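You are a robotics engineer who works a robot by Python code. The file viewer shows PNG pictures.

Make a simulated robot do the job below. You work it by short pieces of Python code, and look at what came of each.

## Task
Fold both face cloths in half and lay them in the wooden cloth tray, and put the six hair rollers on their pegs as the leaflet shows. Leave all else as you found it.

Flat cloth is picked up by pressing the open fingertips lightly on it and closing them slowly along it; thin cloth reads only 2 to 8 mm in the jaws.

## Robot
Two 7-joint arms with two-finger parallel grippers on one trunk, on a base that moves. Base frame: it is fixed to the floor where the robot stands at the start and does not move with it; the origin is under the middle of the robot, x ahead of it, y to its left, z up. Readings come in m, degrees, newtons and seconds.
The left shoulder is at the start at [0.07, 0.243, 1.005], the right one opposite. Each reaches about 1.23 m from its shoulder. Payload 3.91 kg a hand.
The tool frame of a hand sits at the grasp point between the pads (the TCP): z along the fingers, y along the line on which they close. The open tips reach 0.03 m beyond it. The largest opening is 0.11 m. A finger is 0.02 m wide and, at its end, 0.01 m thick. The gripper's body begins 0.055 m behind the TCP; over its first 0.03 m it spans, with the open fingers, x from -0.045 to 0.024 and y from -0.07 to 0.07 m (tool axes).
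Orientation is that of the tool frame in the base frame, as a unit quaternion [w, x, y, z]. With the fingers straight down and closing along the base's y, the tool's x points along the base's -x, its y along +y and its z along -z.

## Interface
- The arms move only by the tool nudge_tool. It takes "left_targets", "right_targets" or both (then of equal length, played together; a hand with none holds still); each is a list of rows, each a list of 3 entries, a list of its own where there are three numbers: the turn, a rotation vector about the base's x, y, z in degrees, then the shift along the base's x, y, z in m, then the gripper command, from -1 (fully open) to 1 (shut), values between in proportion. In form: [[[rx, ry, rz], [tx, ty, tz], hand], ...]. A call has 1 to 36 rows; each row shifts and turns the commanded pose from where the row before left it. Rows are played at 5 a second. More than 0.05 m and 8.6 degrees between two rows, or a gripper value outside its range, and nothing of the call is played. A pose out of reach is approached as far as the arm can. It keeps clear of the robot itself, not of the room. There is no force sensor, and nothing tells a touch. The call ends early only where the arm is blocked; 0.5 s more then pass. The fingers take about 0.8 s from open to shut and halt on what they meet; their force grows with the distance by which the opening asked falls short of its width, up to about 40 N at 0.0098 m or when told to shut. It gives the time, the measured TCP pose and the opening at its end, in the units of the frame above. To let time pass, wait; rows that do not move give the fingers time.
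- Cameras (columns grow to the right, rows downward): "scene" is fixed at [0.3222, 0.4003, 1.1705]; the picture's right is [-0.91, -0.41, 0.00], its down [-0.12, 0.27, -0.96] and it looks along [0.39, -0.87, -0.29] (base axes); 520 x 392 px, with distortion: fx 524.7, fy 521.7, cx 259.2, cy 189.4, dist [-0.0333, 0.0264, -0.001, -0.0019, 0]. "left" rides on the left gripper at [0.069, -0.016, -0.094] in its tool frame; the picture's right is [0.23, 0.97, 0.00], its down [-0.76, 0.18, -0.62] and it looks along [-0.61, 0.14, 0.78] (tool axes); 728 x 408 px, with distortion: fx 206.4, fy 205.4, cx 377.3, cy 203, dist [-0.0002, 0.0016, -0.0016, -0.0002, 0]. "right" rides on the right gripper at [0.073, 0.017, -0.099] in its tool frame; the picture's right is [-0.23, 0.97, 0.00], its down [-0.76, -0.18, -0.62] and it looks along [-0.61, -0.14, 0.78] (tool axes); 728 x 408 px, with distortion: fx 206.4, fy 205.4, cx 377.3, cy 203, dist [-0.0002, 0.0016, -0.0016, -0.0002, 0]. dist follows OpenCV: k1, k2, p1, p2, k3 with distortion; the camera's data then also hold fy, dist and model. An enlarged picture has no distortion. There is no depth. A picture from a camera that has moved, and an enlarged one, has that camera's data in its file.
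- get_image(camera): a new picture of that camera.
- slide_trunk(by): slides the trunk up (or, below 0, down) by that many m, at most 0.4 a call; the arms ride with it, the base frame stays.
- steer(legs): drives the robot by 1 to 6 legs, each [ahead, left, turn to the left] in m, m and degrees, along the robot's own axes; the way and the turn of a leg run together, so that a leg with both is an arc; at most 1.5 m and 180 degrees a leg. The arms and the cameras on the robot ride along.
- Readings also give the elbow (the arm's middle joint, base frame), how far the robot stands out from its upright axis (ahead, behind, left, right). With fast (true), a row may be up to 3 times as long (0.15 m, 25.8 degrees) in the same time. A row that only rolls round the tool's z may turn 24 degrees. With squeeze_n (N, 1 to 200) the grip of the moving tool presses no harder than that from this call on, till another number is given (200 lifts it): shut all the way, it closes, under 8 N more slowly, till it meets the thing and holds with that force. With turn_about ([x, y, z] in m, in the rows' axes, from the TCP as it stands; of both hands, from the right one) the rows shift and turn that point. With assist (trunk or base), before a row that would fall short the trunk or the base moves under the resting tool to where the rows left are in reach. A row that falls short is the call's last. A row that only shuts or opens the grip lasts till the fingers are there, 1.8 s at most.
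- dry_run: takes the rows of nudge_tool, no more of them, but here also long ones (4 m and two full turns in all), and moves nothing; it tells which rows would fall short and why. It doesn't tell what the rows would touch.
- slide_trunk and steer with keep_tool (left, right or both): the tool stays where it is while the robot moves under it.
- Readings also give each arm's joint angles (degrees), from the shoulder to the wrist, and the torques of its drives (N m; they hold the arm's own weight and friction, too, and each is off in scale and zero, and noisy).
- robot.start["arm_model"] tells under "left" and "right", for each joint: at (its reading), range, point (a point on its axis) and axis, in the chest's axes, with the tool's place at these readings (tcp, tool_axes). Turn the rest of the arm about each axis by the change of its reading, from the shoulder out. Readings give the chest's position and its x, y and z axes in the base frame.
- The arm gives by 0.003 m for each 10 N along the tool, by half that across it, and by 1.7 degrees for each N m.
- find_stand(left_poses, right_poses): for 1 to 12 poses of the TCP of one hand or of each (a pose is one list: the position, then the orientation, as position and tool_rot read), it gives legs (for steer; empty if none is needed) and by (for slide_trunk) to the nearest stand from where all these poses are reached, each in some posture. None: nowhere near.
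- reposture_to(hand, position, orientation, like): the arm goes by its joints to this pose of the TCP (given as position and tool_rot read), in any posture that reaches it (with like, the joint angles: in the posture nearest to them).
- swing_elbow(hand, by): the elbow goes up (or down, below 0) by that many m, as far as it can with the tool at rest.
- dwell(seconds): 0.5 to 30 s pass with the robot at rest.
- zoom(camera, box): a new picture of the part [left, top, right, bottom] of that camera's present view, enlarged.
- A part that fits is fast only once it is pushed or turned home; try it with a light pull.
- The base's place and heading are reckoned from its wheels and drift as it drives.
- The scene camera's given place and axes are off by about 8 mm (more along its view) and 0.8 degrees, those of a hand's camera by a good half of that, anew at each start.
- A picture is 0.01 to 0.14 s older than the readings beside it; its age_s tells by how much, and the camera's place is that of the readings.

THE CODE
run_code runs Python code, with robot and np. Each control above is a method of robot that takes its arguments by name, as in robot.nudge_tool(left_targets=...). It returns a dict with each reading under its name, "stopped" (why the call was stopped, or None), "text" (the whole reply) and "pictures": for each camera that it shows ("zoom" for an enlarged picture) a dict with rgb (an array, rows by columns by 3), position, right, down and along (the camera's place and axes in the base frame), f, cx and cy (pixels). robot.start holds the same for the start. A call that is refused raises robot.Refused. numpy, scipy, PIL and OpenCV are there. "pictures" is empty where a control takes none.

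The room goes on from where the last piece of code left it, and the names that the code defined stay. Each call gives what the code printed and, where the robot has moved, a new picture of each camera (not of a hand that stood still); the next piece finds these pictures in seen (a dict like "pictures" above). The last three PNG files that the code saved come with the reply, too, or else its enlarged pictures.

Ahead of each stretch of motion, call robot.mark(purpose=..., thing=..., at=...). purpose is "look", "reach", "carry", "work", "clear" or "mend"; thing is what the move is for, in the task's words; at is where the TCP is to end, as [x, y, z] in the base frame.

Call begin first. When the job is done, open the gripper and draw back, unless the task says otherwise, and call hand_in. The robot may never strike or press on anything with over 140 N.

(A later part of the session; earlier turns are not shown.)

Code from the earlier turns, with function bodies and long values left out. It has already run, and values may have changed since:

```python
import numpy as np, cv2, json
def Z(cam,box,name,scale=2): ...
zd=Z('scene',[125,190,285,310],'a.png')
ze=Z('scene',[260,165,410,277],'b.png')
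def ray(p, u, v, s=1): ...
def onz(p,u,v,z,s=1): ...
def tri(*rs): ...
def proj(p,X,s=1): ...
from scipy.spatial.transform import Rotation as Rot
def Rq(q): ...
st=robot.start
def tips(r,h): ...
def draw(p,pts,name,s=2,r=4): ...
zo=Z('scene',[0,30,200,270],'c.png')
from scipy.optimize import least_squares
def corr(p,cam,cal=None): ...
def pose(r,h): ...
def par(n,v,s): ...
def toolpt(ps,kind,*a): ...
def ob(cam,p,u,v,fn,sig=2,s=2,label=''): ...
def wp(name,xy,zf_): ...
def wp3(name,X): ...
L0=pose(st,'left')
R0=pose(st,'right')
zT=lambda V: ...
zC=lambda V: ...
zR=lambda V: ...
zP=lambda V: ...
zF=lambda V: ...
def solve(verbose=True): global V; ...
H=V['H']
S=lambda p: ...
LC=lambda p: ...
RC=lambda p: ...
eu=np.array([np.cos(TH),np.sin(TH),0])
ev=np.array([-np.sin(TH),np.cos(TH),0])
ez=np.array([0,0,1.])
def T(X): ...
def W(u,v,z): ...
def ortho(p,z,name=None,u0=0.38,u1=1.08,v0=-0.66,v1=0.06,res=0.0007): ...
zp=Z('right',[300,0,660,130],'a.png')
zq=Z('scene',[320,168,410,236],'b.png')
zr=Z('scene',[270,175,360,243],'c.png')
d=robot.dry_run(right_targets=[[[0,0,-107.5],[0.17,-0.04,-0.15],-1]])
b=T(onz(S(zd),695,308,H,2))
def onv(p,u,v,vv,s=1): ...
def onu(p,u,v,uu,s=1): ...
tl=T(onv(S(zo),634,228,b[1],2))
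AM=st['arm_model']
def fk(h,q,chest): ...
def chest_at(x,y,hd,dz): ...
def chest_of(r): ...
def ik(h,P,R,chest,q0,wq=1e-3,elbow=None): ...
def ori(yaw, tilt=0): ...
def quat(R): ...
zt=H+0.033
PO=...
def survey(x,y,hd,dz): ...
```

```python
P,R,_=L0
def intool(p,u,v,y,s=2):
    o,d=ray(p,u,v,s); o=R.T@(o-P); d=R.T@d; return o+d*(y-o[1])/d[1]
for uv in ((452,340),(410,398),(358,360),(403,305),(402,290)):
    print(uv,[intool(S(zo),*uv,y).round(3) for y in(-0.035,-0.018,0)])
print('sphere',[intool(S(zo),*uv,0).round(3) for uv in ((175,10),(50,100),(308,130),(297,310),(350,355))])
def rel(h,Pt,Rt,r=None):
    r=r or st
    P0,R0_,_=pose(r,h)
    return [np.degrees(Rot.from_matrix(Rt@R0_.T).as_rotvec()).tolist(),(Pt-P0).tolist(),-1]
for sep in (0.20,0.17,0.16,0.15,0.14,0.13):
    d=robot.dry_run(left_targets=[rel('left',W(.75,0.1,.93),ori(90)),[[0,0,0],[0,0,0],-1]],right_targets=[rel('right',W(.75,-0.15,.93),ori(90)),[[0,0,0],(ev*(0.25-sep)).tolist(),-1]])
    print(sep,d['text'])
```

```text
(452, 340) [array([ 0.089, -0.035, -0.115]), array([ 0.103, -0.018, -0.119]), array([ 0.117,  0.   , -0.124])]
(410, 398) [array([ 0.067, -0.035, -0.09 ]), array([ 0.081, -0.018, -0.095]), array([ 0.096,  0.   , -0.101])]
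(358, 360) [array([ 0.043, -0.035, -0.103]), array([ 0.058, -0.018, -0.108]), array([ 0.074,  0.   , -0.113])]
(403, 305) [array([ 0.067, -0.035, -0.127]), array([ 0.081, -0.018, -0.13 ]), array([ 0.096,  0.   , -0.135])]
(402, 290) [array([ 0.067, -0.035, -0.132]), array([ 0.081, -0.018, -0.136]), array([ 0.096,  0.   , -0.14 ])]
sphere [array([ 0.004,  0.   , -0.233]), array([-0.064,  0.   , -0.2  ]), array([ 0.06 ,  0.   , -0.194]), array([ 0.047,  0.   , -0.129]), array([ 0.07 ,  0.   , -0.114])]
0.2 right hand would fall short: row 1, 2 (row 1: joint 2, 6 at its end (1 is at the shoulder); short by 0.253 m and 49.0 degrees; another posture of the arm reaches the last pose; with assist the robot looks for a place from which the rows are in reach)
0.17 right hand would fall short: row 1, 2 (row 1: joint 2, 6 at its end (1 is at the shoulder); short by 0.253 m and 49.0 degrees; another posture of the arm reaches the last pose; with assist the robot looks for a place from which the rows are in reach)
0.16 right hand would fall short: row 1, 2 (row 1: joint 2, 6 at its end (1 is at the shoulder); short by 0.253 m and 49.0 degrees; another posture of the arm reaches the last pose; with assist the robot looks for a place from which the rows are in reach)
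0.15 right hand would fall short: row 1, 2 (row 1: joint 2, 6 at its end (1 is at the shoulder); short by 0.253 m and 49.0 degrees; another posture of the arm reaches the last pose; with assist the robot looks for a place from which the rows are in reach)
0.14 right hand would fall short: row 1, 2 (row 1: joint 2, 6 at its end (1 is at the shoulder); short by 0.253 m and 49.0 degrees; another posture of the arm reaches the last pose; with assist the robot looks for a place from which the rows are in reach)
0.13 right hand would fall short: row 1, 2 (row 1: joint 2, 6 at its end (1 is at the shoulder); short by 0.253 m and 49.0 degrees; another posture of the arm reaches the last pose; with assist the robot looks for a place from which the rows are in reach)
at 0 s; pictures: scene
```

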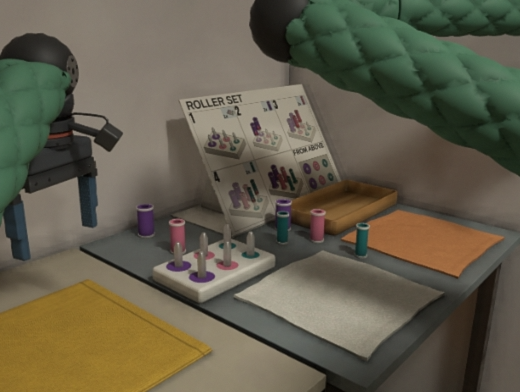

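```python
for (u,v,z) in ((.85,-.3,.93),(.95,-.2,.93),(.8,-.35,.85),(1.0,-0.1,.93)):
  for sep in (0.22,0.155,0.12):
    d=robot.dry_run(left_targets=[rel('left',W(u,v+0.25,z),ori(90)),[[0,0,0],(-ev*(0.25-sep)).tolist(),-1]],right_targets=[rel('right',W(u,v,z),ori(90)),[[0,0,0],[0,0,0],-1]])
    print(u,v,z,sep,d['text'][:330])
def survey(x,y,hd,dz,out=(0.1,-0.08)):
    ch=chest_at(x,y,hd,dz); print('stand',x,y,hd,dz,'table',T([x,y,0]))
    for h,q in (('left',[40,15,0,90,0,-90,-40]),('right',[40,15,0,90,0,-90,0])):
        sh=fk(h,q,ch)[2][1]
        for P,R in PO[h]:
            w=P-0.19*R[:,2]; el=(sh+w)/2+np.array([0,0,-0.25])+ch[1][:,1]*(out[0] if h=='left' else out[1])
            q,e,pts=ik(h,P,R,ch,q,elbow=el)
            print(' ',h,T(P).round(2),q.round(0),'err %.3f'%e,'elbow',T(pts[3]).round(2))
survey(0,0,-40,0.4)
survey(0,0,-33,0.4)
```

```text
0.85 -0.3 0.93 0.22 right hand would fall short: row 1, 2 (row 1: joint 7 at its end (1 is at the shoulder); short by 0.112 m and 23.0 degrees; another posture of the arm reaches the last pose; with assist the robot looks for a place from which the rows are in reach)
0.85 -0.3 0.93 0.155 right hand would fall short: row 1, 2 (row 1: joint 7 at its end (1 is at the shoulder); short by 0.112 m and 23.0 degrees; another posture of the arm reaches the last pose; with assist the robot looks for a place from which the rows are in reach)
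0.85 -0.3 0.93 0.12 right hand would fall short: row 1, 2 (row 1: joint 7 at its end (1 is at the shoulder); short by 0.112 m and 23.0 degrees; another posture of the arm reaches the last pose; with assist the robot looks for a place from which the rows are in reach)
0.95 -0.2 0.93 0.22 right hand would fall short: row 1, 2 (row 1: joint 2, 7 at its end (1 is at the shoulder); short by 0.188 m and 31.0 degrees; another posture of the arm reaches the last pose; with assist the robot looks for a place from which the rows are in reach)
0.95 -0.2 0.93 0.155 right hand would fall short: row 1, 2 (row 1: joint 2, 7 at its end (1 is at the shoulder); short by 0.188 m and 31.0 degrees; another posture of the arm reaches the last pose; with assist the robot looks for a place from which the rows are in reach)
0.95 -0.2 0.93 0.12 right hand would fall short: row 1, 2 (row 1: joint 2, 7 at its end (1 is at the shoulder); short by 0.188 m and 31.0 degrees; another posture of the arm reaches the last pose; with assist the robot looks for a place from which the rows are in reach)
0.8 -0.35 0.85 0.22 right hand would fall short: row 1, 2 (row 1: joint 7 at its end (1 is at the shoulder); short by 0.086 m and 19.0 degrees; another posture of the arm reaches the last pose; with assist the robot looks for a place from which the rows are in reach)
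0.8 -0.35 0.85 0.155 left hand would fall short: row 2 (row 2: the arm would meet the other arm; short by 0.011 m and 0.0 degrees; another posture of the arm reaches the last pose; with assist the robot looks for a place from which the rows are in reach)
right hand would fall short: row 1, 2 (row 1: joint 7 at its end (1 is at the shoulder); short b
0.8 -0.35 0.85 0.12 left hand would fall short: row 2 (row 2: the arm would meet the other arm; short by 0.04 m and 0.0 degrees; another posture of the arm reaches the last pose; with assist the robot looks for a place from which the rows are in reach)
right hand would fall short: row 1, 2 (row 1: joint 7 at its end (1 is at the shoulder); short by
1.0 -0.1 0.93 0.22 right hand would fall short: row 1, 2 (row 1: joint 2, 6 at its end (1 is at the shoulder); short by 0.369 m and 52.0 degrees; another posture of the arm reaches the last pose; with assist the robot looks for a place from which the rows are in reach)
1.0 -0.1 0.93 0.155 right hand would fall short: row 1, 2 (row 1: joint 2, 6 at its end (1 is at the shoulder); short by 0.369 m and 52.0 degrees; another posture of the arm reaches the last pose; with assist the robot looks for a place from which the rows are in reach)
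1.0 -0.1 0.93 0.12 right hand would fall short: row 1, 2 (row 1: joint 2, 6 at its end (1 is at the shoulder); short by 0.369 m and 52.0 degrees; another posture of the arm reaches the last pose; with assist the robot looks for a place from which the rows are in reach)
stand 0 0 -40 0.4 table [0. 0. 0.]
  left [ 0.56 -0.38  0.79] [  23.   -1.  -44.   83.   15. -101.  -22.] err 0.000 elbow [0.36 0.07 0.92]
  left [ 0.56 -0.38  0.97] [  35.    3.  -51.   96.   32. -115.   -9.] err 0.000 elbow [0.47 0.07 0.98]
  left [ 0.83 -0.41  0.93] [ 43.  -3. -36.  65.   9. -95. -35.] err 0.000 elbow [ 0.5  -0.    1.04]
  left [ 0.74 -0.41  0.81] [ 33.  -4. -40.  67.   5. -88. -30.] err 0.000 elbow [0.43 0.02 0.97]
  left [ 0.56 -0.08  0.79] [   3.   20.  -29.  112.   20. -104.  -33.] err 0.000 elbow [0.28 0.33 0.89]
  left [ 0.56 -0.08  0.99] [  23.   34.  -41.  126.   46. -115.   -9.] err 0.000 elbow [0.46 0.38 0.99]
  right [ 0.56 -0.54  0.79] [  14.   13.  -10.   91.   16. -103.   77.] err 0.000 elbow [ 0.08 -0.42  0.9 ]
  right [ 0.56 -0.54  0.97] [  24.   27.  -21.  104.   36. -115.   95.] err 0.000 elbow [ 0.1  -0.56  0.98]
  right [ 0.83 -0.56  0.93] [ 41.   9. -18.  66.  22. -89.  80.] err 0.000 elbow [ 0.3  -0.47  1.03]
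  right [ 0.74 -0.56  0.81] [ 29.  12. -16.  71.  21. -83.  78.] err 0.000 elbow [ 0.2  -0.45  0.96]
  right [ 0.56 -0.23  0.79] [  12.    8.  -36.  100.   15. -105.  106.] err 0.000 elbow [ 0.09 -0.36  0.89]
  right [ 0.56 -0.23  0.99] [  34.   21.  -52.  114.   44. -115.  132.] err 0.000 elbow [ 0.2  -0.52  1.  ]
stand 0 0 -33 0.4 table [0. 0. 0.]
  left [ 0.56 -0.38  0.79] [  24.   -7.  -48.   79.   14. -100.  -25.] err 0.000 elbow [0.34 0.06 0.93]
  left [ 0.56 -0.38  0.97] [  35.   -4.  -53.   92.   28. -115.  -14.] err 0.000 elbow [0.43 0.06 0.98]
  left [ 0.83 -0.41  0.93] [ 45. -11. -39.  58.   8. -91. -37.] err 0.000 elbow [ 0.48 -0.01  1.06]
  left [ 0.74 -0.41  0.81] [ 35. -11. -43.  60.   4. -86. -32.] err 0.000 elbow [0.42 0.01 0.99]
  left [ 0.56 -0.08  0.79] [   7.   17.  -35.  108.   19. -105.  -35.] err 0.000 elbow [0.27 0.32 0.89]
  left [ 0.56 -0.08  0.99] [  29.   29.  -49.  123.   46. -115.  -11.] err 0.000 elbow [0.45 0.38 0.99]
  right [ 0.56 -0.54  0.79] [   9.   15.   -1.   95.   16. -104.   77.] err 0.000 elbow [ 0.08 -0.42  0.9 ]
  right [ 0.56 -0.54  0.97] [  17.   32.  -13.  108.   38. -115.   96.] err 0.000 elbow [ 0.1  -0.57  0.98]
  right [ 0.83 -0.56  0.93] [ 37.  15. -11.  72.  22. -91.  81.] err 0.000 elbow [ 0.3  -0.47  1.01]
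  right [ 0.74 -0.56  0.81] [ 24.  16.  -8.  77.  21. -84.  79.] err 0.000 elbow [ 0.2  -0.46  0.95]
  right [ 0.56 -0.23  0.79] [   9.   12.  -30.  104.   15. -105.  108.] err 0.000 elbow [ 0.09 -0.37  0.89]
  right [ 0.56 -0.23  0.99] [  30.   27.  -47.  118.   45. -115.  134.] err 0.000 elbow [ 0.21 -0.53  1.  ]
at 0 s; pictures: scene
```

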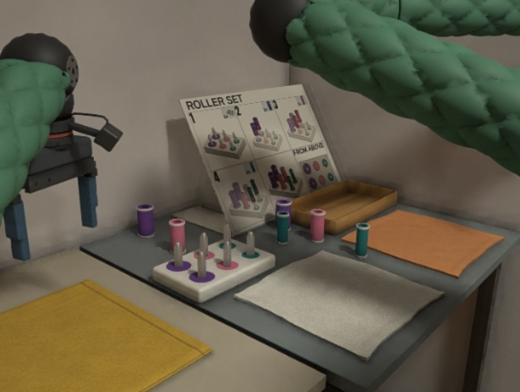

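```python
zs=Z('right',[480,0,728,120],'a.png')
for z in (0,0.1,0.2,0.3):
    print(z,onz(RC(zp),1230,78,z,2),onz(RC(zp),853,20,z,2))
print(proj(RC(robot.start['pictures']['right']),[0.3222,0.4003,0]),proj(RC(robot.start['pictures']['right']),[0.3222,0.4003,0.3]),proj(RC(robot.start['pictures']['right']),[0.3222,0.4003,0.6]))
```

```text
0 [0.2594 0.2795 0.    ] [ 0.1298 -0.088   0.    ]
0.1 [0.2475 0.199  0.1   ] [ 0.1296 -0.1356  0.1   ]
0.2 [0.2356 0.1185 0.2   ] [ 0.1293 -0.1831  0.2   ]
0.3 [0.2238 0.0381 0.3   ] [ 0.1291 -0.2306  0.3   ]
[631.6316  22.6567] [734.094   14.2046] [1008.989   -18.1234]
at 0 s; pictures: a.png
```

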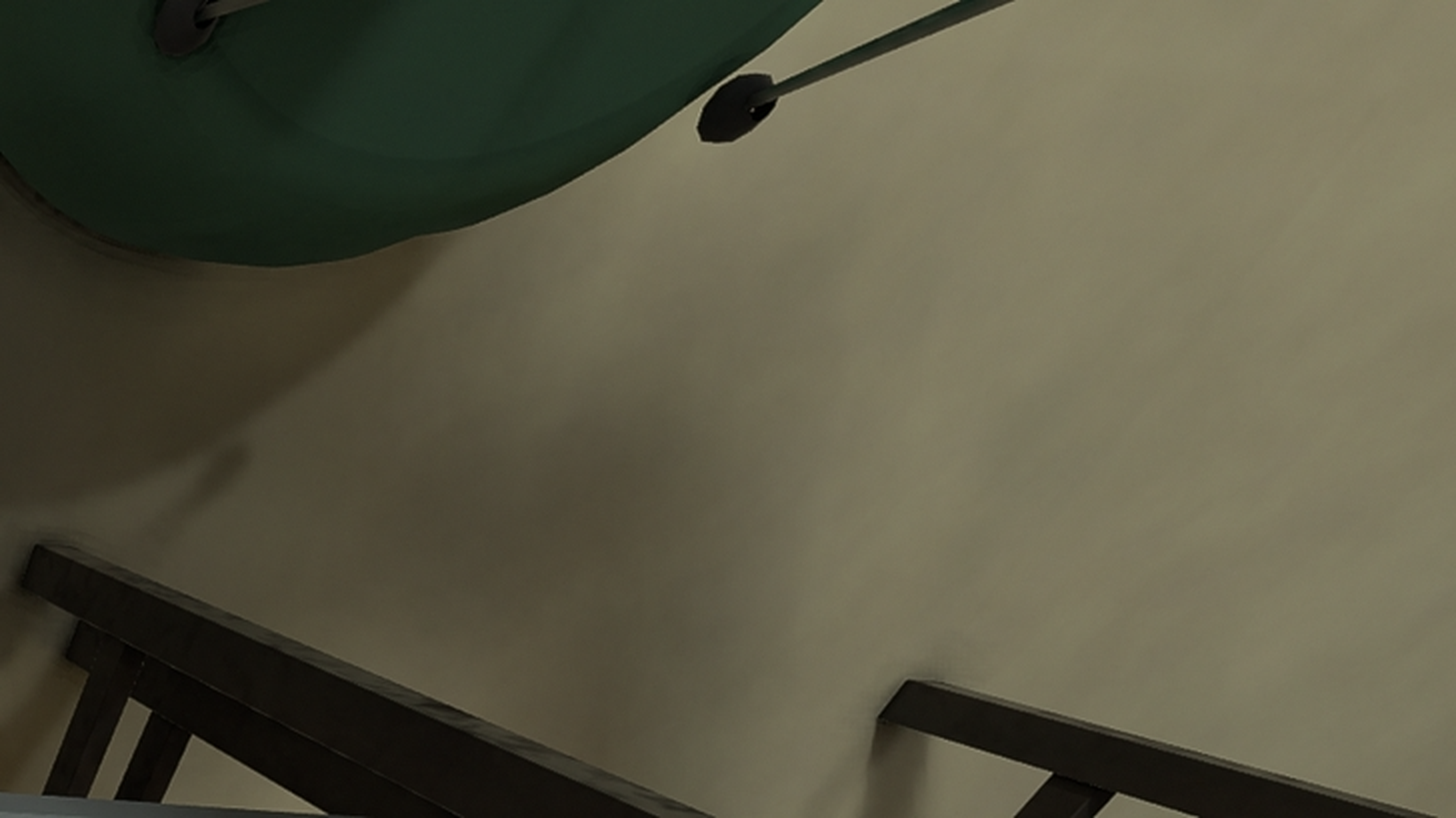

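```python
def jac(h,q,ch):
    p,Rt,pts,ax=fk(h,q,ch)
    return p,Rt,pts,np.vstack([np.cross(ax,p-pts).T,ax.T])
def track(h,q,ch0,P1,R1,ch1=None,n=40,log=None):
    q=np.array(q,float); rg=np.array(AM[h]['range'])
    P0,R0_,_,_=fk(h,q,ch0); rv=Rot.from_matrix(R1@R0_.T).as_rotvec(); ch1=ch1 or ch0
    cv=Rot.from_matrix(ch1[1]@ch0[1].T).as_rotvec()
    out=[]
    for i in range(1,n+1):
        s=i/n; Pt=P0+s*(P1-P0); Rt_=Rot.from_rotvec(rv*s).as_matrix()@R0_
        ch=(ch0[0]+s*(ch1[0]-ch0[0]),Rot.from_rotvec(cv*s).as_matrix()@ch0[1])
        for k in range(6):
            p,Rt,pts,J=jac(h,q,ch)
            e=np.r_[Pt-p,Rot.from_matrix(Rt_@Rt.T).as_rotvec()]
            free=np.ones(7,bool)
            for _ in range(3):
                Jf=J*free; dq=np.degrees(Jf.T@np.linalg.solve(Jf@Jf.T+1e-5*np.eye(6),e))
                bad=((q+dq<rg[:,0]-1e-6)&(dq<0)|(q+dq>rg[:,1]+1e-6)&(dq>0))&free
                if not bad.any(): break
                free&=~bad
            q=np.clip(q+dq,rg[:,0],rg[:,1])
        p,Rt,pts,_=fk(h,q,ch)
        out.append((s,q.copy(),pts[3].copy(),np.linalg.norm(p-Pt)+.3*np.linalg.norm(Rot.from_matrix(Rt_@Rt.T).as_rotvec())))
    return q,out
def show(out,k=5):
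    for s,q,e,err in out[k-1::k]: print('  %.2f'%s,q.round(0),'elbow',T(e).round(2),'err %.3f'%err)
ch0=chest_of(st)
q,o=track('right',st['right_joint angles'],ch0,W(.85,-.3,.93),ori(90)); show(o,4)
print(np.linalg.norm(W(.85,-.3,.93)-R0[0]),1-23/107.5)
print('trunk up keep both')
ch1=chest_at(0,0,0,0.4)
qr,o=track('right',st['right_joint angles'],ch0,R0[0],R0[1],ch1); show(o,10)
ql,o=track('left',st['left_joint angles'],ch0,L0[0],L0[1],ch1); show(o,10)
```

```text
0.10 [103.  -1.  68. 136.  65.  96.  52.] elbow [ 0.65 -0.08  1.14] err 0.000
  0.20 [ 98.  -5.  68. 135.  68. 100.  68.] elbow [ 0.64 -0.04  1.1 ] err 0.000
  0.30 [ 94.  -9.  69. 133.  72. 103.  86.] elbow [0.64 0.   1.06] err 0.000
  0.40 [ 91. -12.  68. 130.  75. 106. 104.] elbow [0.63 0.03 1.03] err 0.000
  0.50 [ 89. -15.  68. 126.  79. 108. 121.] elbow [0.61 0.05 1.01] err 0.000
  0.60 [ 87. -18.  68. 122.  82. 109. 139.] elbow [0.6  0.07 0.99] err 0.000
  0.70 [ 85. -19.  69. 117.  85. 110. 157.] elbow [0.59 0.09 0.98] err 0.000
  0.80 [ 85. -19.  69. 115.  87. 110. 170.] elbow [0.59 0.09 0.97] err 0.033
  0.90 [ 85. -16.  69. 119.  85. 110. 170.] elbow [0.61 0.06 0.97] err 0.163
  1.00 [ 85. -16.  69. 127.  82. 110. 170.] elbow [0.61 0.06 0.97] err 0.291
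0.5352451571050079 0.786046511627907
trunk up keep both
  0.25 [103.   5.  79. 141.  74.  86.  33.] elbow [ 0.66 -0.13  1.24] err 0.000
  0.50 [ 98.   7.  92. 143.  88.  82.  31.] elbow [ 0.67 -0.14  1.28] err 0.000
  0.75 [ 92.   8. 106. 141. 101.  78.  30.] elbow [ 0.68 -0.16  1.32] err 0.000
  1.00 [ 86.  10. 118. 137. 113.  74.  30.] elbow [ 0.68 -0.17  1.36] err 0.000
  0.25 [  73.   17.  -64.   90.   72. -110.   66.] elbow [0.44 0.52 0.96] err 0.000
  0.50 [  67.   17.  -68.   89.   67. -104.   65.] elbow [0.42 0.52 1.02] err 0.000
  0.75 [ 62.  17. -71.  86.  63. -97.  62.] elbow [0.41 0.52 1.07] err 0.000
  1.00 [ 58.  16. -74.  80.  59. -90.  59.] elbow [0.39 0.5  1.14] err 0.000
at 0 s; pictures: none, as the robot has not moved
```

```python
def hullpts(P,R):
    loc=np.array([[0,.065,.03],[0,-.065,.03],[.1,.04,-.11],[.1,-.04,-.11],[-.045,.07,-.07],[-.045,-.07,-.07],[.024,.07,-.07],[.024,-.07,-.07]])
    return P+loc@R.T
def jpath(h,qa,qb,ch,n=20,verbose=False):
    Pa=fk(h,qa,ch)[0];Pb=fk(h,qb,ch)[0];dev=0;sink=0;vmin=1;zmin=9
    for s in np.linspace(0,1,n+1):
        q=qa+s*(qb-qa);p,R,pts,_=fk(h,q,ch)
        t=np.clip((p-Pa)@(Pb-Pa)/((Pb-Pa)@(Pb-Pa)),0,1);d=np.linalg.norm(p-Pa-t*(Pb-Pa));dev=max(dev,d)
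        sink=max(sink,min(Pa[2],Pb[2])-p[2])
        v=min((hullpts(p,R)@ev).min(),pts[5]@ev-.06,pts[3]@ev-.08);vmin=min(vmin,v);zmin=min(zmin,p[2])
        if verbose and round(s*n)%2==0: print('  %.1f'%s,T(p).round(2),'z-axis',T(R[:,2]).round(1),'elbow',T(pts[3]).round(2),'dev %.2f v %.2f'%(d,v))
    return round(dev,3),round(sink,3),round(vmin,3)
for hd in (0,-43):
    chx=chest_at(0,0,hd,0.4)
    for start in (W(.38,-.54,1.017),W(.42,-.40,1.03),W(.5,-.3,1.03)):
        qa,o=track('right',qr,ch1,start,R0[1],chx)
        for end,Re in ((W(.56,-.23,.95),ori(90,15)),(W(.56,-.45,.95),ori(90,15)),(W(.65,-.35,.98),ori(90,15))):
            sh=fk('right',qa,chx)[2][1]
            qb,e,pts=ik('right',end,Re,chx,[20,10,-20,95,20,-100,85],elbow=(sh+end-.19*Re[:,2])/2+[0,0,-.3])
            print(hd,T(start),qa.round(0),'%.3f'%o[-1][3],T(end),qb.round(0),'%.3f'%e,jpath('right',qa,qb,chx))
```

```text
0 [ 0.38  -0.54   1.017] [ 86.  10. 118. 136. 113.  74.  30.] 0.000 [ 0.56 -0.23  0.95] [ -10.   -3.   20.  136.    2. -111.   88.] 0.000 (np.float64(0.522), np.float64(0.0), np.float64(-0.78))
0 [ 0.38  -0.54   1.017] [ 86.  10. 118. 136. 113.  74.  30.] 0.000 [ 0.56 -0.45  0.95] [  -3.   -1.   50.  128.   10. -113.   63.] 0.000 (np.float64(0.452), np.float64(0.0), np.float64(-0.804))
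0 [ 0.38  -0.54   1.017] [ 86.  10. 118. 136. 113.  74.  30.] 0.000 [ 0.65 -0.35  0.98] [   0.    6.   32.  126.    9. -115.   81.] 0.000 (np.float64(0.533), 0, np.float64(-0.809))
0 [ 0.42 -0.4   1.03] [ 98.  -5. 128. 144. 116.  62.  38.] 0.006 [ 0.56 -0.23  0.95] [ -10.   -3.   20.  136.    2. -111.   88.] 0.000 (np.float64(0.5), 0, np.float64(-0.716))
0 [ 0.42 -0.4   1.03] [ 98.  -5. 128. 144. 116.  62.  38.] 0.006 [ 0.56 -0.45  0.95] [  -3.   -1.   50.  128.   10. -113.   63.] 0.000 (np.float64(0.453), 0, np.float64(-0.74))
0 [ 0.42 -0.4   1.03] [ 98.  -5. 128. 144. 116.  62.  38.] 0.006 [ 0.65 -0.35  0.98] [   0.    6.   32.  126.    9. -115.   81.] 0.000 (np.float64(0.522), 0, np.float64(-0.746))
0 [ 0.5  -0.3   1.03] [101. -23. 131. 141. 113.  59.  59.] 0.000 [ 0.56 -0.23  0.95] [ -10.   -3.   20.  136.    2. -111.   88.] 0.000 (np.float64(0.476), 0, np.float64(-0.66))
0 [ 0.5  -0.3   1.03] [101. -23. 131. 141. 113.  59.  59.] 0.000 [ 0.56 -0.45  0.95] [  -3.   -1.   50.  128.   10. -113.   63.] 0.000 (np.float64(0.412), 0, np.float64(-0.684))
0 [ 0.5  -0.3   1.03] [101. -23. 131. 141. 113.  59.  59.] 0.000 [ 0.65 -0.35  0.98] [   0.    6.   32.  126.    9. -115.   81.] 0.000 (np.float64(0.5), 0, np.float64(-0.69))
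-43 [ 0.38  -0.54   1.017] [114. -22. 146. 123.  93.  40.  47.] 0.051 [ 0.56 -0.23  0.95] [   8.   -4.  -27.  116.   -0. -110.   92.] 0.000 (np.float64(0.631), 0, np.float64(-0.985))
-43 [ 0.38  -0.54   1.017] [114. -22. 146. 123.  93.  40.  47.] 0.051 [ 0.56 -0.45  0.95] [  12.   -0.   -6.  111.    6. -110.   73.] 0.000 (np.float64(0.61), np.float64(0.0), np.float64(-1.007))
-43 [ 0.38  -0.54   1.017] [114. -22. 146. 123.  93.  40.  47.] 0.051 [ 0.65 -0.35  0.98] [  19.   -5.  -16.  105.    3. -110.   83.] 0.000 (np.float64(0.638), 0, np.float64(-1.01))
-43 [ 0.42 -0.4   1.03] [115. -23. 147. 125.  94.  42.  46.] 0.190 [ 0.56 -0.23  0.95] [   8.   -4.  -27.  116.   -0. -110.   92.] 0.000 (np.float64(0.634), 0, np.float64(-0.974))
-43 [ 0.42 -0.4   1.03] [115. -23. 147. 125.  94.  42.  46.] 0.190 [ 0.56 -0.45  0.95] [  12.   -0.   -6.  111.    6. -110.   73.] 0.000 (np.float64(0.615), np.float64(0.0), np.float64(-0.998))
-43 [ 0.42 -0.4   1.03] [115. -23. 147. 125.  94.  42.  46.] 0.190 [ 0.65 -0.35  0.98] [  19.   -5.  -16.  105.    3. -110.   83.] 0.000 (np.float64(0.643), 0, np.float64(-1.0))
-43 [ 0.5  -0.3   1.03] [113. -23. 146. 116.  87.  43.  57.] 0.319 [ 0.56 -0.23  0.95] [   8.   -4.  -27.  116.   -0. -110.   92.] 0.000 (np.float64(0.632), 0, np.float64(-1.009))
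-43 [ 0.5  -0.3   1.03] [113. -23. 146. 116.  87.  43.  57.] 0.319 [ 0.56 -0.45  0.95] [  12.   -0.   -6.  111.    6. -110.   73.] 0.000 (np.float64(0.611), 0, np.float64(-1.028))
-43 [ 0.5  -0.3   1.03] [113. -23. 146. 116.  87.  43.  57.] 0.319 [ 0.65 -0.35  0.98] [  19.   -5.  -16.  105.    3. -110.   83.] 0.000 (np.float64(0.632), 0, np.float64(-1.03))
at 0 s; pictures: none, as the robot has not moved
```

```python
zt1=Z('right',[345,205,465,250],'a.png')
zt2=Z('right',[345,125,475,160],'b.png')
zt3=Z('scene',[410,225,500,290],'c.png')
```

```text
at 0 s; pictures: a.png, b.png, c.png
```

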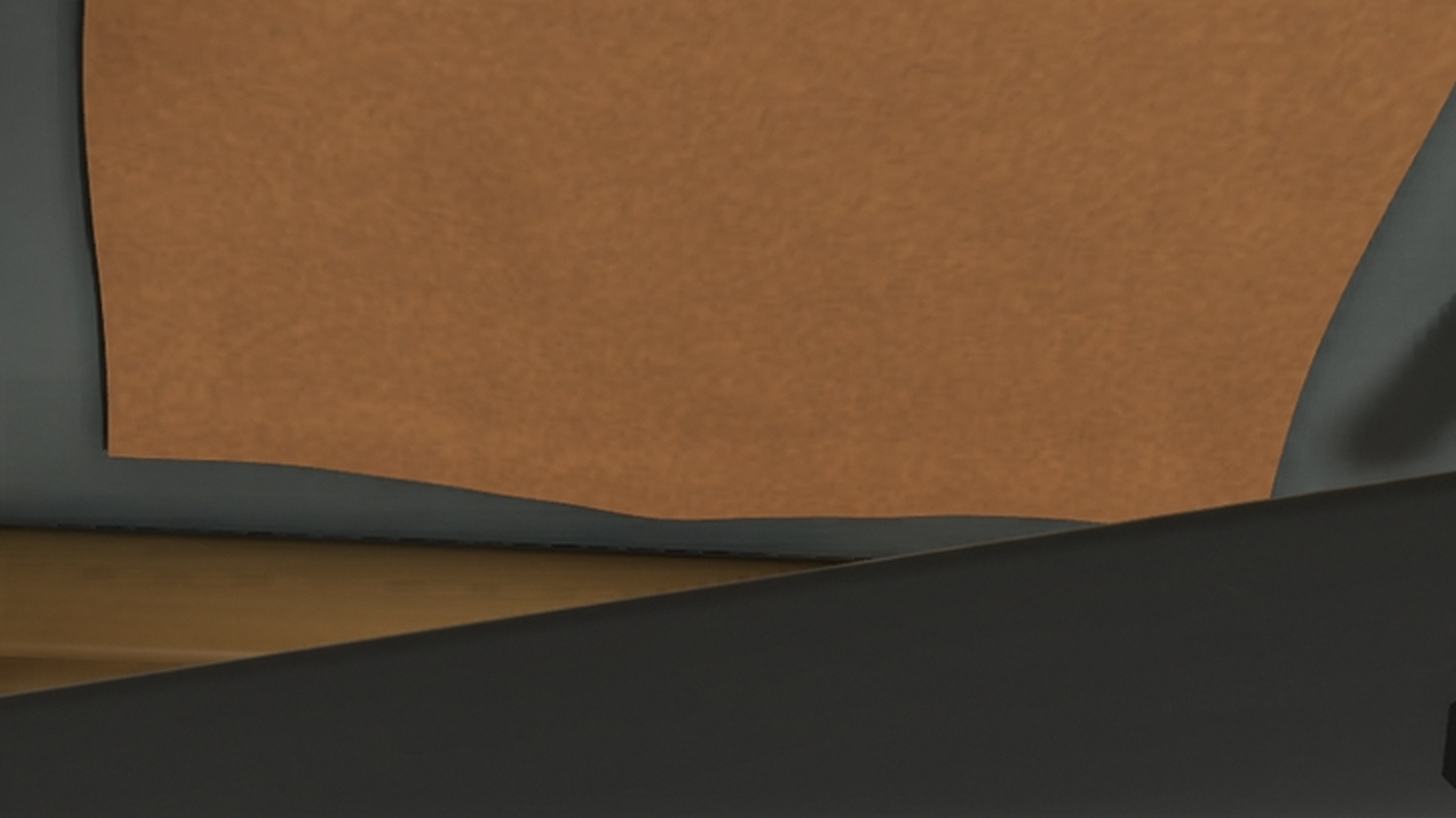

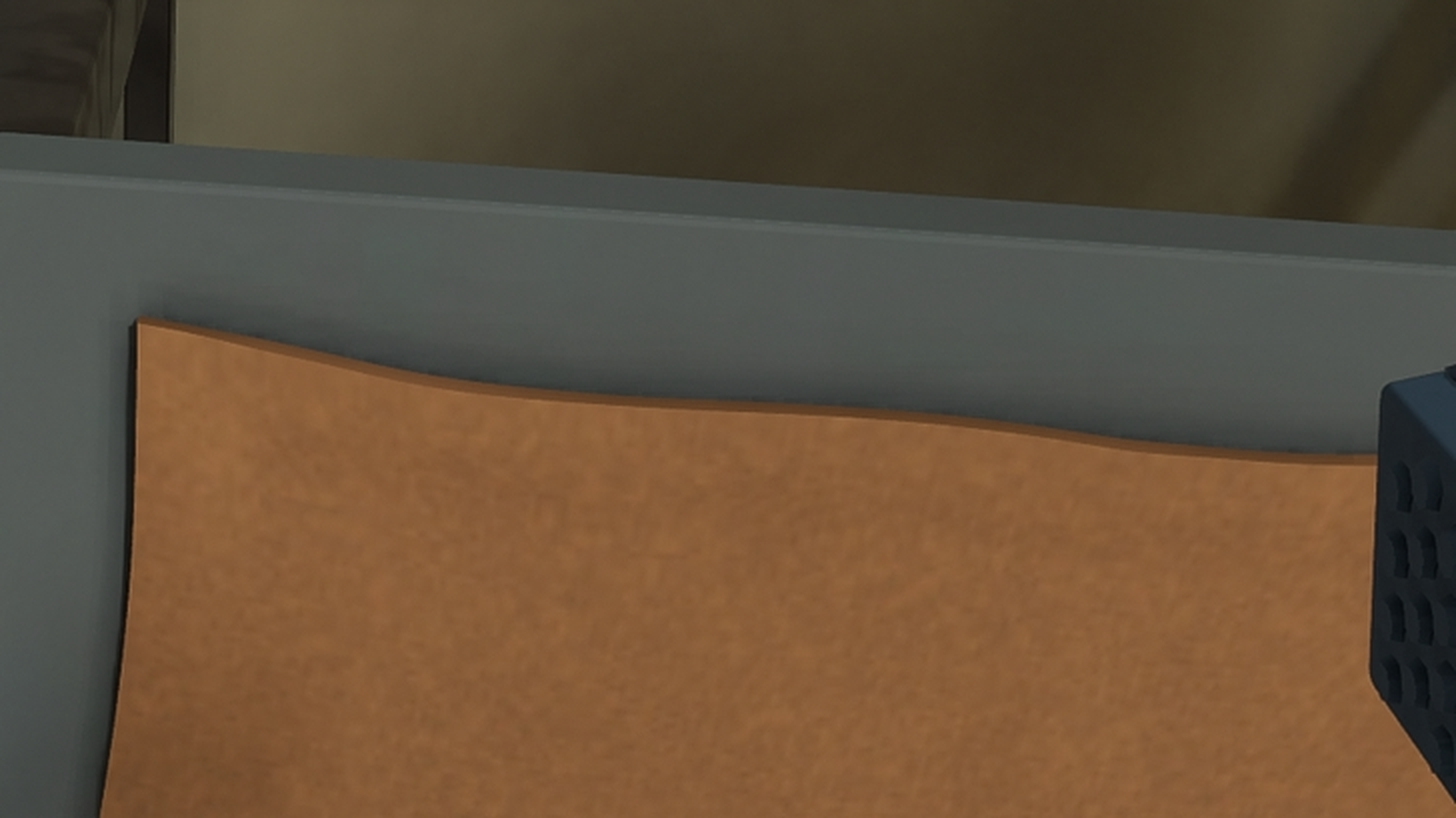

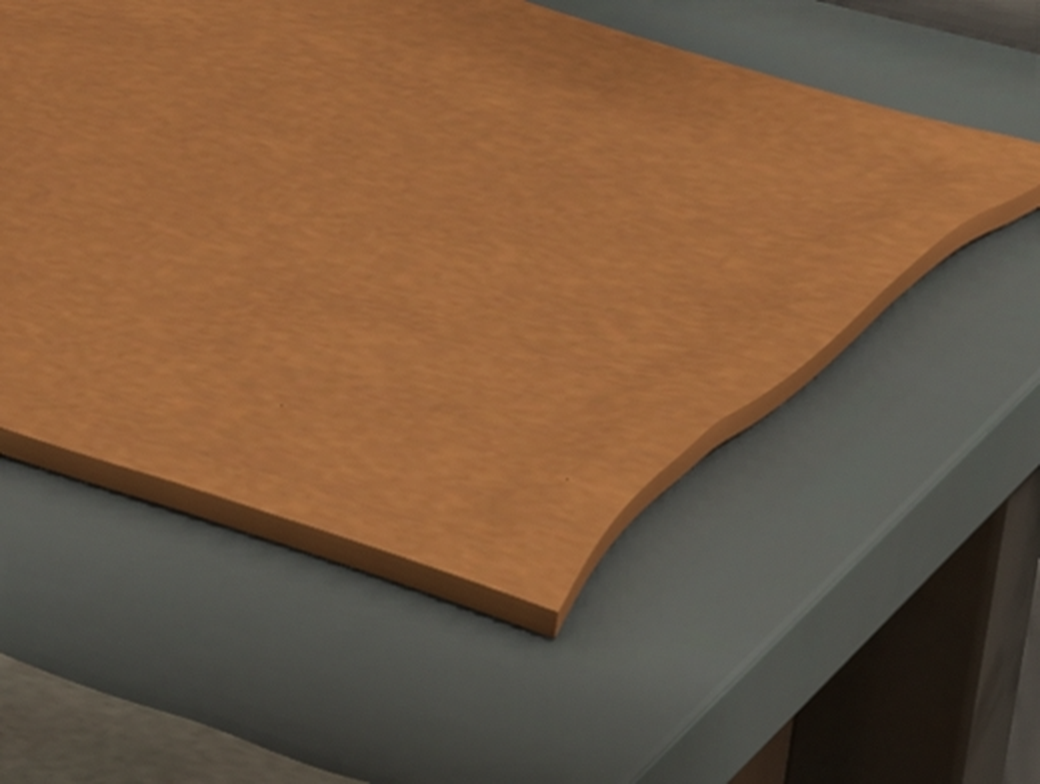

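```python
import time
t0=time.time()
HD=-42
ch2=chest_at(0,0,HD,0.4)
Rz=Rot.from_euler('z',HD,degrees=True).as_matrix()
rng=np.random.default_rng(0)
cands=[]
for it in range(60):
    Ps=np.array([rng.uniform(.45,.72),rng.uniform(-.5,-.3),rng.uniform(1.02,1.2)])
    if Ps@ev<-0.3: continue
    # tool leaned towards the forearm's direction
    az=np.radians(rng.uniform(-70,10)); lean=rng.uniform(0,70)
    Rs=Rot.from_rotvec(np.array([np.sin(az),-np.cos(az),0])*np.radians(lean)).as_matrix()@Rot.from_euler('z',rng.uniform(-60,30),degrees=True).as_matrix()@R0[1]
    qa,o=track('right',qr,ch1,Ps,Rs,n=12)
    if max(x[3] for x in o)>0.002: continue
    cands.append((Ps,Rs,qa,az,lean))
    print(len(cands)-1,Ps.round(2),round(np.degrees(az)),round(lean),qa.round(0),'elbow',o[-1][2].round(2))
print(time.time()-t0)
```

```text
0 [ 0.62 -0.42  1.2 ] 8 48 [120. -22. 132. 136. 134.  77.  58.] elbow [ 0.52 -0.06  1.64]
1 [ 0.64 -0.42  1.04] -12 37 [111. -22. 143. 128. 149.  54.  78.] elbow [ 0.56 -0.06  1.57]
2 [ 0.61 -0.43  1.09] 1 16 [115. -23. 136. 126. 109.  52.  78.] elbow [ 0.54 -0.06  1.6 ]
3 [ 0.54 -0.47  1.1 ] -6 16 [115. -19. 133. 132. 113.  54. 118.] elbow [ 0.55 -0.09  1.61]
4 [ 0.56 -0.46  1.04] -24 21 [109. -21. 137. 130. 130.  49.  55.] elbow [ 0.56 -0.07  1.55]
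5 [ 0.54 -0.41  1.19] -25 18 [135. -22. 143. 138. 106.  36. 107.] elbow [ 0.45 -0.06  1.75]
6 [ 0.45 -0.43  1.03] -18 19 [106. -23. 138. 142. 136.  60.  44.] elbow [ 0.57 -0.05  1.52]
7 [ 0.7  -0.47  1.18] -65 27 [125. -21. 142. 115.  72.  20. 128.] elbow [ 0.5  -0.06  1.68]
8 [ 0.69 -0.4   1.08] 10 22 [116. -22. 140. 119. 113.  51. 120.] elbow [ 0.54 -0.06  1.61]
9 [ 0.59 -0.48  1.2 ] -24 0 [120. -22. 126. 122.  75.  57.  85.] elbow [ 0.52 -0.06  1.65]
10 [ 0.5  -0.42  1.03] -12 6 [110. -22. 138. 133. 112.  50.  91.] elbow [ 0.56 -0.06  1.56]
11 [ 0.62 -0.4   1.05] -16 22 [117. -21. 146. 127. 129.  40.  54.] elbow [ 0.54 -0.07  1.61]
12 [ 0.68 -0.42  1.08] 10 55 [113. -11. 145. 125. 147.  76.  59.] elbow [ 0.57 -0.16  1.59]
13 [ 0.71 -0.4   1.16] 3 33 [123. -22. 141. 122. 122.  50.  51.] elbow [ 0.51 -0.06  1.67]
14 [ 0.64 -0.44  1.16] -24 7 [124. -21. 137. 120.  80.  44. 121.] elbow [ 0.51 -0.07  1.67]
15 [ 0.54 -0.47  1.09] -10 31 [109. -22. 132. 136. 135.  65.  58.] elbow [ 0.56 -0.07  1.56]
16 [ 0.63 -0.43  1.08] 5 14 [114. -22. 136. 122. 105.  51.  93.] elbow [ 0.55 -0.06  1.59]
17 [ 0.66 -0.39  1.06] -25 1 [115. -23. 142. 114.  81.  44.  99.] elbow [ 0.54 -0.05  1.6 ]
5.2034056186676025
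at 0 s; pictures: none, as the robot has not moved
```

```python
t0=time.time()
cands=[]
for it in range(150):
    Ps=np.array([rng.uniform(.4,.7),rng.uniform(-.6,-.38),rng.uniform(0.95,1.05)])
    if Ps@ev<-0.42: continue
    az=np.radians(rng.uniform(-100,0)); lean=rng.uniform(0,70); yw=rng.uniform(-60,30)
    Rs=Rot.from_rotvec(np.array([np.sin(az),-np.cos(az),0])*np.radians(lean)).as_matrix()@Rot.from_euler('z',yw,degrees=True).as_matrix()@R0[1]
    qa,o=track('right',st['right_joint angles'],ch0,Ps,Rs,n=10)
    if max(x[3] for x in o)>0.002: continue
    cands.append((Ps,Rs,qa,np.degrees(az),lean,yw,o[-1][2]))
ends=[]
for u,v,z,tl in ((.56,-.25,1.0,25),(.56,-.35,1.0,25),(.56,-.45,1.0,25),(.6,-.35,1.1,45),(.6,-.45,1.1,45),(.65,-.5,1.1,45),(.55,-.5,1.05,35)):
    Pe=W(u,v,z);Re=ori(90,tl); sh=fk('right',qa,ch2)[2][1]
    qb,e,pts=ik('right',Pe,Re,ch2,[20,10,-20,95,20,-100,85],elbow=(sh+Pe-.19*Re[:,2])/2+[0,0,-.3]+0.03*ev)
    ends.append(qb); print(len(ends)-1,qb.round(0),e.round(4),fk('right',qb,ch1)[0].round(2))
res=[]
for i,c in enumerate(cands):
    for j,qb in enumerate(ends):
        res.append((jpath('right',c[2],qb,ch1,n=10),i,j))
res.sort(key=lambda x:x[0][0])
for r,i,j in res[:25]:
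    c=cands[i]; print([float(x) for x in r],i,j,c[0].round(2),np.round(c[3:6]),c[2].round(0),c[6].round(2))
print(time.time()-t0)
```

```text
0 [   5.   -8.  -21.  122.   -3. -105.   85.] 0.0 [0.61 0.   1.  ]
1 [   7.   -6.  -11.  121.    1. -106.   77.] 0.0 [ 0.65 -0.09  1.  ]
2 [  11.   -4.   -1.  118.    6. -106.   69.] 0.0 [ 0.7  -0.18  1.  ]
3 [ 11.  -7. -10. 126.   6. -94.  78.] 0.0 [ 0.69 -0.07  1.1 ]
4 [ 14.  -5.  -0. 122.  13. -95.  71.] 0.0 [ 0.73 -0.16  1.1 ]
5 [ 20.  -4.   3. 114.  15. -93.  69.] 0.0 [ 0.8  -0.19  1.1 ]
6 [  12.   -3.    6.  121.   13. -102.   66.] 0.0 [ 0.71 -0.23  1.05]
[0.191, 0.0, -0.491] 37 6 [ 0.67 -0.51  1.03] [-10.  16. -57.] [ 85. -23.  60. 112. 101. 114. 155.] [ 0.58 -0.06  0.98]
[0.195, 0.0, -0.288] 41 6 [ 0.67 -0.41  1.  ] [-62.  50.   4.] [ 49. -22.  20. 125. 111. 100. 110.] [ 0.48 -0.05  0.7 ]
[0.2, 0.0, -0.301] 26 6 [ 0.68 -0.42  0.96] [-88.  43. -36.] [ 50. -22.  23. 116.  96. 105. 146.] [ 0.48 -0.06  0.71]
[0.201, 0.0, -0.293] 2 6 [ 0.66 -0.42  0.99] [-53.  58.   1.] [ 44. -21.  19. 131. 122.  94. 117.] [ 0.45 -0.06  0.66]
[0.203, 0.0, -0.283] 7 6 [ 0.66 -0.4   0.95] [-80.  45.  11.] [ 46. -22.  19. 121. 100. 104. 101.] [ 0.46 -0.05  0.68]
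[0.204, 0.0, -0.337] 42 6 [ 0.68 -0.48  1.04] [-66.  54.   9.] [ 57. -21.  28. 121. 109.  91.  99.] [ 0.51 -0.06  0.75]
[0.206, 0.0, -0.338] 48 6 [ 0.68 -0.46  0.97] [-44.  54.   4.] [ 48. -22.  30. 128. 131.  94. 112.] [ 0.47 -0.06  0.69]
[0.211, 0.0, -0.404] 4 6 [ 0.7  -0.54  1.03] [-83.  41.  26.] [ 69. -22.  44. 110.  94.  91.  76.] [ 0.56 -0.06  0.85]
[0.211, 0.0, -0.442] 14 6 [ 0.67 -0.5   0.99] [-69.  16.  -1.] [ 72. -23.  49. 113.  98. 111. 101.] [ 0.56 -0.06  0.88]
[0.211, 0.0, -0.28] 41 4 [ 0.67 -0.41  1.  ] [-62.  50.   4.] [ 49. -22.  20. 125. 111. 100. 110.] [ 0.48 -0.05  0.7 ]
[0.212, 0.0, -0.308] 40 6 [ 0.65 -0.43  0.97] [-98.  46. -23.] [ 51. -22.  24. 117.  88. 104. 127.] [ 0.48 -0.05  0.71]
[0.212, 0.0, -0.387] 70 6 [ 0.69 -0.52  1.03] [-55.  55.  23.] [ 60. -22.  37. 122. 121.  86.  83.] [ 0.53 -0.06  0.78]
[0.213, 0.0, -0.511] 74 6 [ 0.65 -0.53  1.01] [-46.   5. -29.] [ 87. -23.  65. 110.  88. 110. 123.] [ 0.58 -0.06  1.  ]
[0.214, 0.0, -0.518] 69 6 [ 0.65 -0.54  1.  ] [ -9.  49. -41.] [ 75. -21.  60. 127. 140. 111. 142.] [ 0.57 -0.08  0.89]
[0.217, 0.0, -0.473] 52 6 [ 0.65 -0.51  0.99] [-86.   8. -13.] [ 77. -22.  55. 111.  91. 114. 108.] [ 0.57 -0.06  0.91]
[0.218, 0.0, -0.482] 37 4 [ 0.67 -0.51  1.03] [-10.  16. -57.] [ 85. -23.  60. 112. 101. 114. 155.] [ 0.58 -0.06  0.98]
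[0.219, 0.0, -0.279] 41 5 [ 0.67 -0.41  1.  ] [-62.  50.   4.] [ 49. -22.  20. 125. 111. 100. 110.] [ 0.48 -0.05  0.7 ]
[0.219, 0.0, -0.474] 44 6 [ 0.67 -0.53  0.99] [-43.  25. -19.] [ 74. -22.  53. 116. 109. 106. 118.] [ 0.57 -0.07  0.89]
[0.219, 0.0, -0.394] 60 6 [ 0.68 -0.53  1.03] [-71.  54. -58.] [ 60. -22.  37. 118. 106.  83. 163.] [ 0.53 -0.06  0.78]
[0.22, 0.0, -0.288] 2 4 [ 0.66 -0.42  0.99] [-53.  58.   1.] [ 44. -21.  19. 131. 122.  94. 117.] [ 0.45 -0.06  0.66]
[0.221, 0.0, -0.327] 42 4 [ 0.68 -0.48  1.04] [-66.  54.   9.] [ 57. -21.  28. 121. 109.  91.  99.] [ 0.51 -0.06  0.75]
[0.221, 0.0, -0.367] 65 6 [ 0.65 -0.5   1.01] [-61.  53.   2.] [ 54. -22.  32. 127. 116.  91. 104.] [ 0.5  -0.06  0.73]
[0.223, 0.0, -0.543] 15 6 [ 0.67 -0.56  0.96] [-88.   5. -12.] [ 90. -22.  74. 106.  85. 101. 108.] [ 0.58 -0.07  1.02]
[0.223, 0.0, -0.296] 26 4 [ 0.68 -0.42  0.96] [-88.  43. -36.] [ 50. -22.  23. 116.  96. 105. 146.] [ 0.48 -0.06  0.71]
[0.223, 0.0, -0.56] 31 6 [ 0.64 -0.58  1.04] [-23.  14. -33.] [ 95. -20.  70. 110.  91. 103. 125.] [ 0.59 -0.09  1.06]
16.228543758392334
at 0 s; pictures: none, as the robot has not moved
```

```python
last=st
CMD={h:[np.array(st[h+'_position'],float),Rq(st[h+'_tool_rot']),0.11] for h in('left','right')}
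def G(w): return float(np.clip(1-2*w/0.11,-1,1))
def resync(r,hs=('left','right')):
    for h in hs: CMD[h][0]=np.array(r[h+'_position'],float); CMD[h][1]=Rq(r[h+'_tool_rot'])
def plan(wps,vmax=0.04,wmax=7.0,smooth=2.0,hold=0):
    # wps: hand -> list of (P,R,opening); vmax: m per row (one number or one per leg). Returns per-row absolute poses.
    hs=list(wps); n=len(wps[hs[0]]); vm=np.broadcast_to(vmax,(n,))
    seq={h:[tuple(CMD[h])]+list(wps[h]) for h in hs}
    dur=[]
    for i in range(n):
        d=0.3
        for h in hs:
            a,b=seq[h][i],seq[h][i+1]
            d=max(d,np.linalg.norm(b[0]-a[0])/vm[i],np.degrees(Rot.from_matrix(b[1]@a[1].T).magnitude())/wmax)
        dur.append(d)
    tk=np.r_[0,np.cumsum(dur)]; N=int(np.ceil(tk[-1]+smooth-1e-6)); tk=tk*(N-smooth)/tk[-1]
    out={}
    for h in hs:
        Rm=seq[h][len(seq[h])//2][1]
        X=np.array([np.r_[p,Rot.from_matrix(R@Rm.T).as_rotvec(),w] for p,R,w in seq[h]])
        rows=[]
        for k in range(1,N+1):
            ts=k-np.linspace(0,smooth,21)
            x=np.array([np.interp(ts,tk,X[:,j]).mean() for j in range(7)])
            rows.append((x[:3],Rot.from_rotvec(x[3:6]).as_matrix()@Rm,x[6]))
        out[h]=rows+[rows[-1]]*hold
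    return out
def torows(pl):
    kw={}
    for h,rows in pl.items():
        P,R,_=CMD[h];L=[]
        for p,Rn,w in rows:
            L.append([np.degrees(Rot.from_matrix(Rn@R.T).as_rotvec()).tolist(),(p-P).tolist(),G(w)]);P,R=p,Rn
        kw[h+'_targets']=L
    return kw
def report(r):
    print('t',r['clock'],'stopped',r['stopped'])
    for h in('left','right'):
        P,R,w=pose(r,h)
        print(' ',h,'at',T(P),'err mm',(T(P-CMD[h][0])*1000).round(1),'deg',T(np.degrees(Rot.from_matrix(R@CMD[h][1].T).as_rotvec())).round(1),'open',w,'q',np.round(r[h+'_joint angles']),'elbow',T(r[h+'_elbow']).round(2))
def run(pl,**k):
    global last
    r=robot.nudge_tool(**torows(pl),**k); last=r
    for h,rows in pl.items(): CMD[h]=[rows[-1][0].copy(),rows[-1][1].copy(),rows[-1][2]]
    report(r)
    if r['stopped']: print(r['text'])
    return r
def sim(pl,every=3,q0=None,ch=None):
    ch=ch or chest_of(last); res={}
    for h,rows in pl.items():
        q=np.array(q0[h] if q0 else last[h+'_joint angles'],float); print(h,len(rows),'rows')
        for i,(P,R,w) in enumerate(rows):
            q,o=track(h,q,ch,P,R,n=2)
            if i%every==every-1 or i==len(rows)-1: print('  ',i,T(P).round(3),q.round(0),'elbow',T(o[-1][2]).round(2),'err %.3f'%o[-1][3])
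        res[h]=q
    return res
def dry(pl): print('dry:',robot.dry_run(**torows(pl))['text'])
Rs=Rot.from_euler('z',-35,degrees=True).as_matrix()@ori(197.5)
pl=plan({'right':[(np.array([0.65,-0.52,1.04]),Rs,0.11)]})
qq=sim(pl); dry(pl)
P,R,_,_=fk('right',qq['right'],ch0)
qa,o=track('right',qq['right'],ch0,P,R,ch1); show(o,10)
for j in (5,6): print(jpath('right',qa,ends[j],ch1,verbose=True))
```

```text
right 14 rows
   2 [ 0.446 -0.5    1.021] [102.  -4.  68. 135.  65.  97.  52.] elbow [ 0.64 -0.04  1.14] err 0.000
   5 [ 0.545 -0.44   1.027] [ 97. -13.  68. 130.  69. 104.  75.] elbow [0.62 0.04 1.09] err 0.000
   8 [ 0.644 -0.38   1.032] [ 93. -19.  67. 121.  74. 109.  98.] elbow [0.59 0.09 1.05] err 0.000
   11 [ 0.743 -0.32   1.038] [ 92. -22.  67. 111.  79. 112. 121.] elbow [0.58 0.11 1.04] err 0.000
   13 [ 0.776 -0.3    1.04 ] [ 92. -23.  67. 107.  81. 112. 129.] elbow [0.57 0.11 1.04] err 0.000
dry: every row is in reach
  0.25 [ 81. -23.  66. 110.  91. 112. 129.] elbow [0.57 0.11 1.04] err 0.000
  0.50 [ 70. -23.  65. 112. 101. 112. 132.] elbow [0.55 0.11 1.05] err 0.000
  0.75 [ 61. -23.  66. 111. 112. 110. 136.] elbow [0.52 0.1  1.07] err 0.000
  1.00 [ 52. -23.  67. 109. 121. 106. 141.] elbow [0.48 0.09 1.11] err 0.000
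  0.0 [ 0.78 -0.3   1.04] z-axis [-0. -0. -1.] elbow [0.48 0.09 1.11] dev 0.00 v -0.38
  0.1 [ 0.79 -0.38  1.09] z-axis [ 0.1 -0.5 -0.9] elbow [0.48 0.07 1.09] dev 0.10 v -0.46
  0.2 [ 0.81 -0.44  1.17] z-axis [ 0.1 -0.8 -0.5] elbow [0.47 0.05 1.06] dev 0.19 v -0.50
  0.3 [ 0.83 -0.45  1.27] z-axis [ 0.3 -1.  -0.1] elbow [0.46 0.03 1.04] dev 0.28 v -0.48
  0.4 [ 0.86 -0.4   1.36] z-axis [ 0.4 -0.8  0.3] elbow [0.45 0.01 1.02] dev 0.34 v -0.45
  0.5 [ 0.89 -0.31  1.42] z-axis [ 0.6 -0.5  0.6] elbow [ 0.43 -0.01  1.  ] dev 0.39 v -0.38
  0.6 [ 0.91 -0.2   1.43] z-axis [ 0.7 -0.1  0.7] elbow [ 0.42 -0.03  0.98] dev 0.38 v -0.27
  0.7 [ 0.92 -0.09  1.38] z-axis [0.8 0.3 0.5] elbow [ 0.4  -0.05  0.96] dev 0.32 v -0.20
  0.8 [0.91 0.   1.3 ] z-axis [0.8 0.6 0.1] elbow [ 0.38 -0.07  0.94] dev 0.23 v -0.16
  0.9 [0.88 0.05 1.2 ] z-axis [ 0.7  0.6 -0.3] elbow [ 0.36 -0.09  0.93] dev 0.11 v -0.17
  1.0 [0.82 0.06 1.1 ] z-axis [ 0.5  0.5 -0.7] elbow [ 0.34 -0.11  0.91] dev 0.00 v -0.19
(np.float64(0.392), 0, np.float64(-0.5))
  0.0 [ 0.78 -0.3   1.04] z-axis [-0. -0. -1.] elbow [0.48 0.09 1.11] dev 0.00 v -0.38
  0.1 [ 0.78 -0.39  1.08] z-axis [ 0.1 -0.5 -0.9] elbow [0.47 0.07 1.08] dev 0.10 v -0.46
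  0.2 [ 0.79 -0.45  1.16] z-axis [ 0.1 -0.8 -0.5] elbow [0.46 0.05 1.05] dev 0.20 v -0.51
  0.3 [ 0.81 -0.46  1.26] z-axis [ 0.2 -1.  -0. ] elbow [0.45 0.02 1.03] dev 0.28 v -0.49
  0.4 [ 0.83 -0.42  1.35] z-axis [ 0.4 -0.8  0.4] elbow [0.43 0.   1.  ] dev 0.33 v -0.47
  0.5 [ 0.86 -0.33  1.4 ] z-axis [ 0.6 -0.5  0.6] elbow [ 0.41 -0.02  0.98] dev 0.37 v -0.40
  0.6 [ 0.88 -0.22  1.39] z-axis [ 0.8 -0.   0.6] elbow [ 0.39 -0.04  0.95] dev 0.37 v -0.29
  0.7 [ 0.89 -0.11  1.34] z-axis [0.9 0.3 0.4] elbow [ 0.36 -0.07  0.93] dev 0.32 v -0.24
  0.8 [ 0.87 -0.04  1.24] z-axis [ 0.8  0.6 -0. ] elbow [ 0.34 -0.09  0.92] dev 0.23 v -0.20
  0.9 [ 0.82 -0.    1.14] z-axis [ 0.7  0.6 -0.5] elbow [ 0.31 -0.12  0.9 ] dev 0.12 v -0.20
  1.0 [ 0.74 -0.    1.05] z-axis [ 0.4  0.4 -0.8] elbow [ 0.28 -0.14  0.89] dev 0.00 v -0.22
(np.float64(0.375), 0, np.float64(-0.513))
at 0 s; pictures: scene
```

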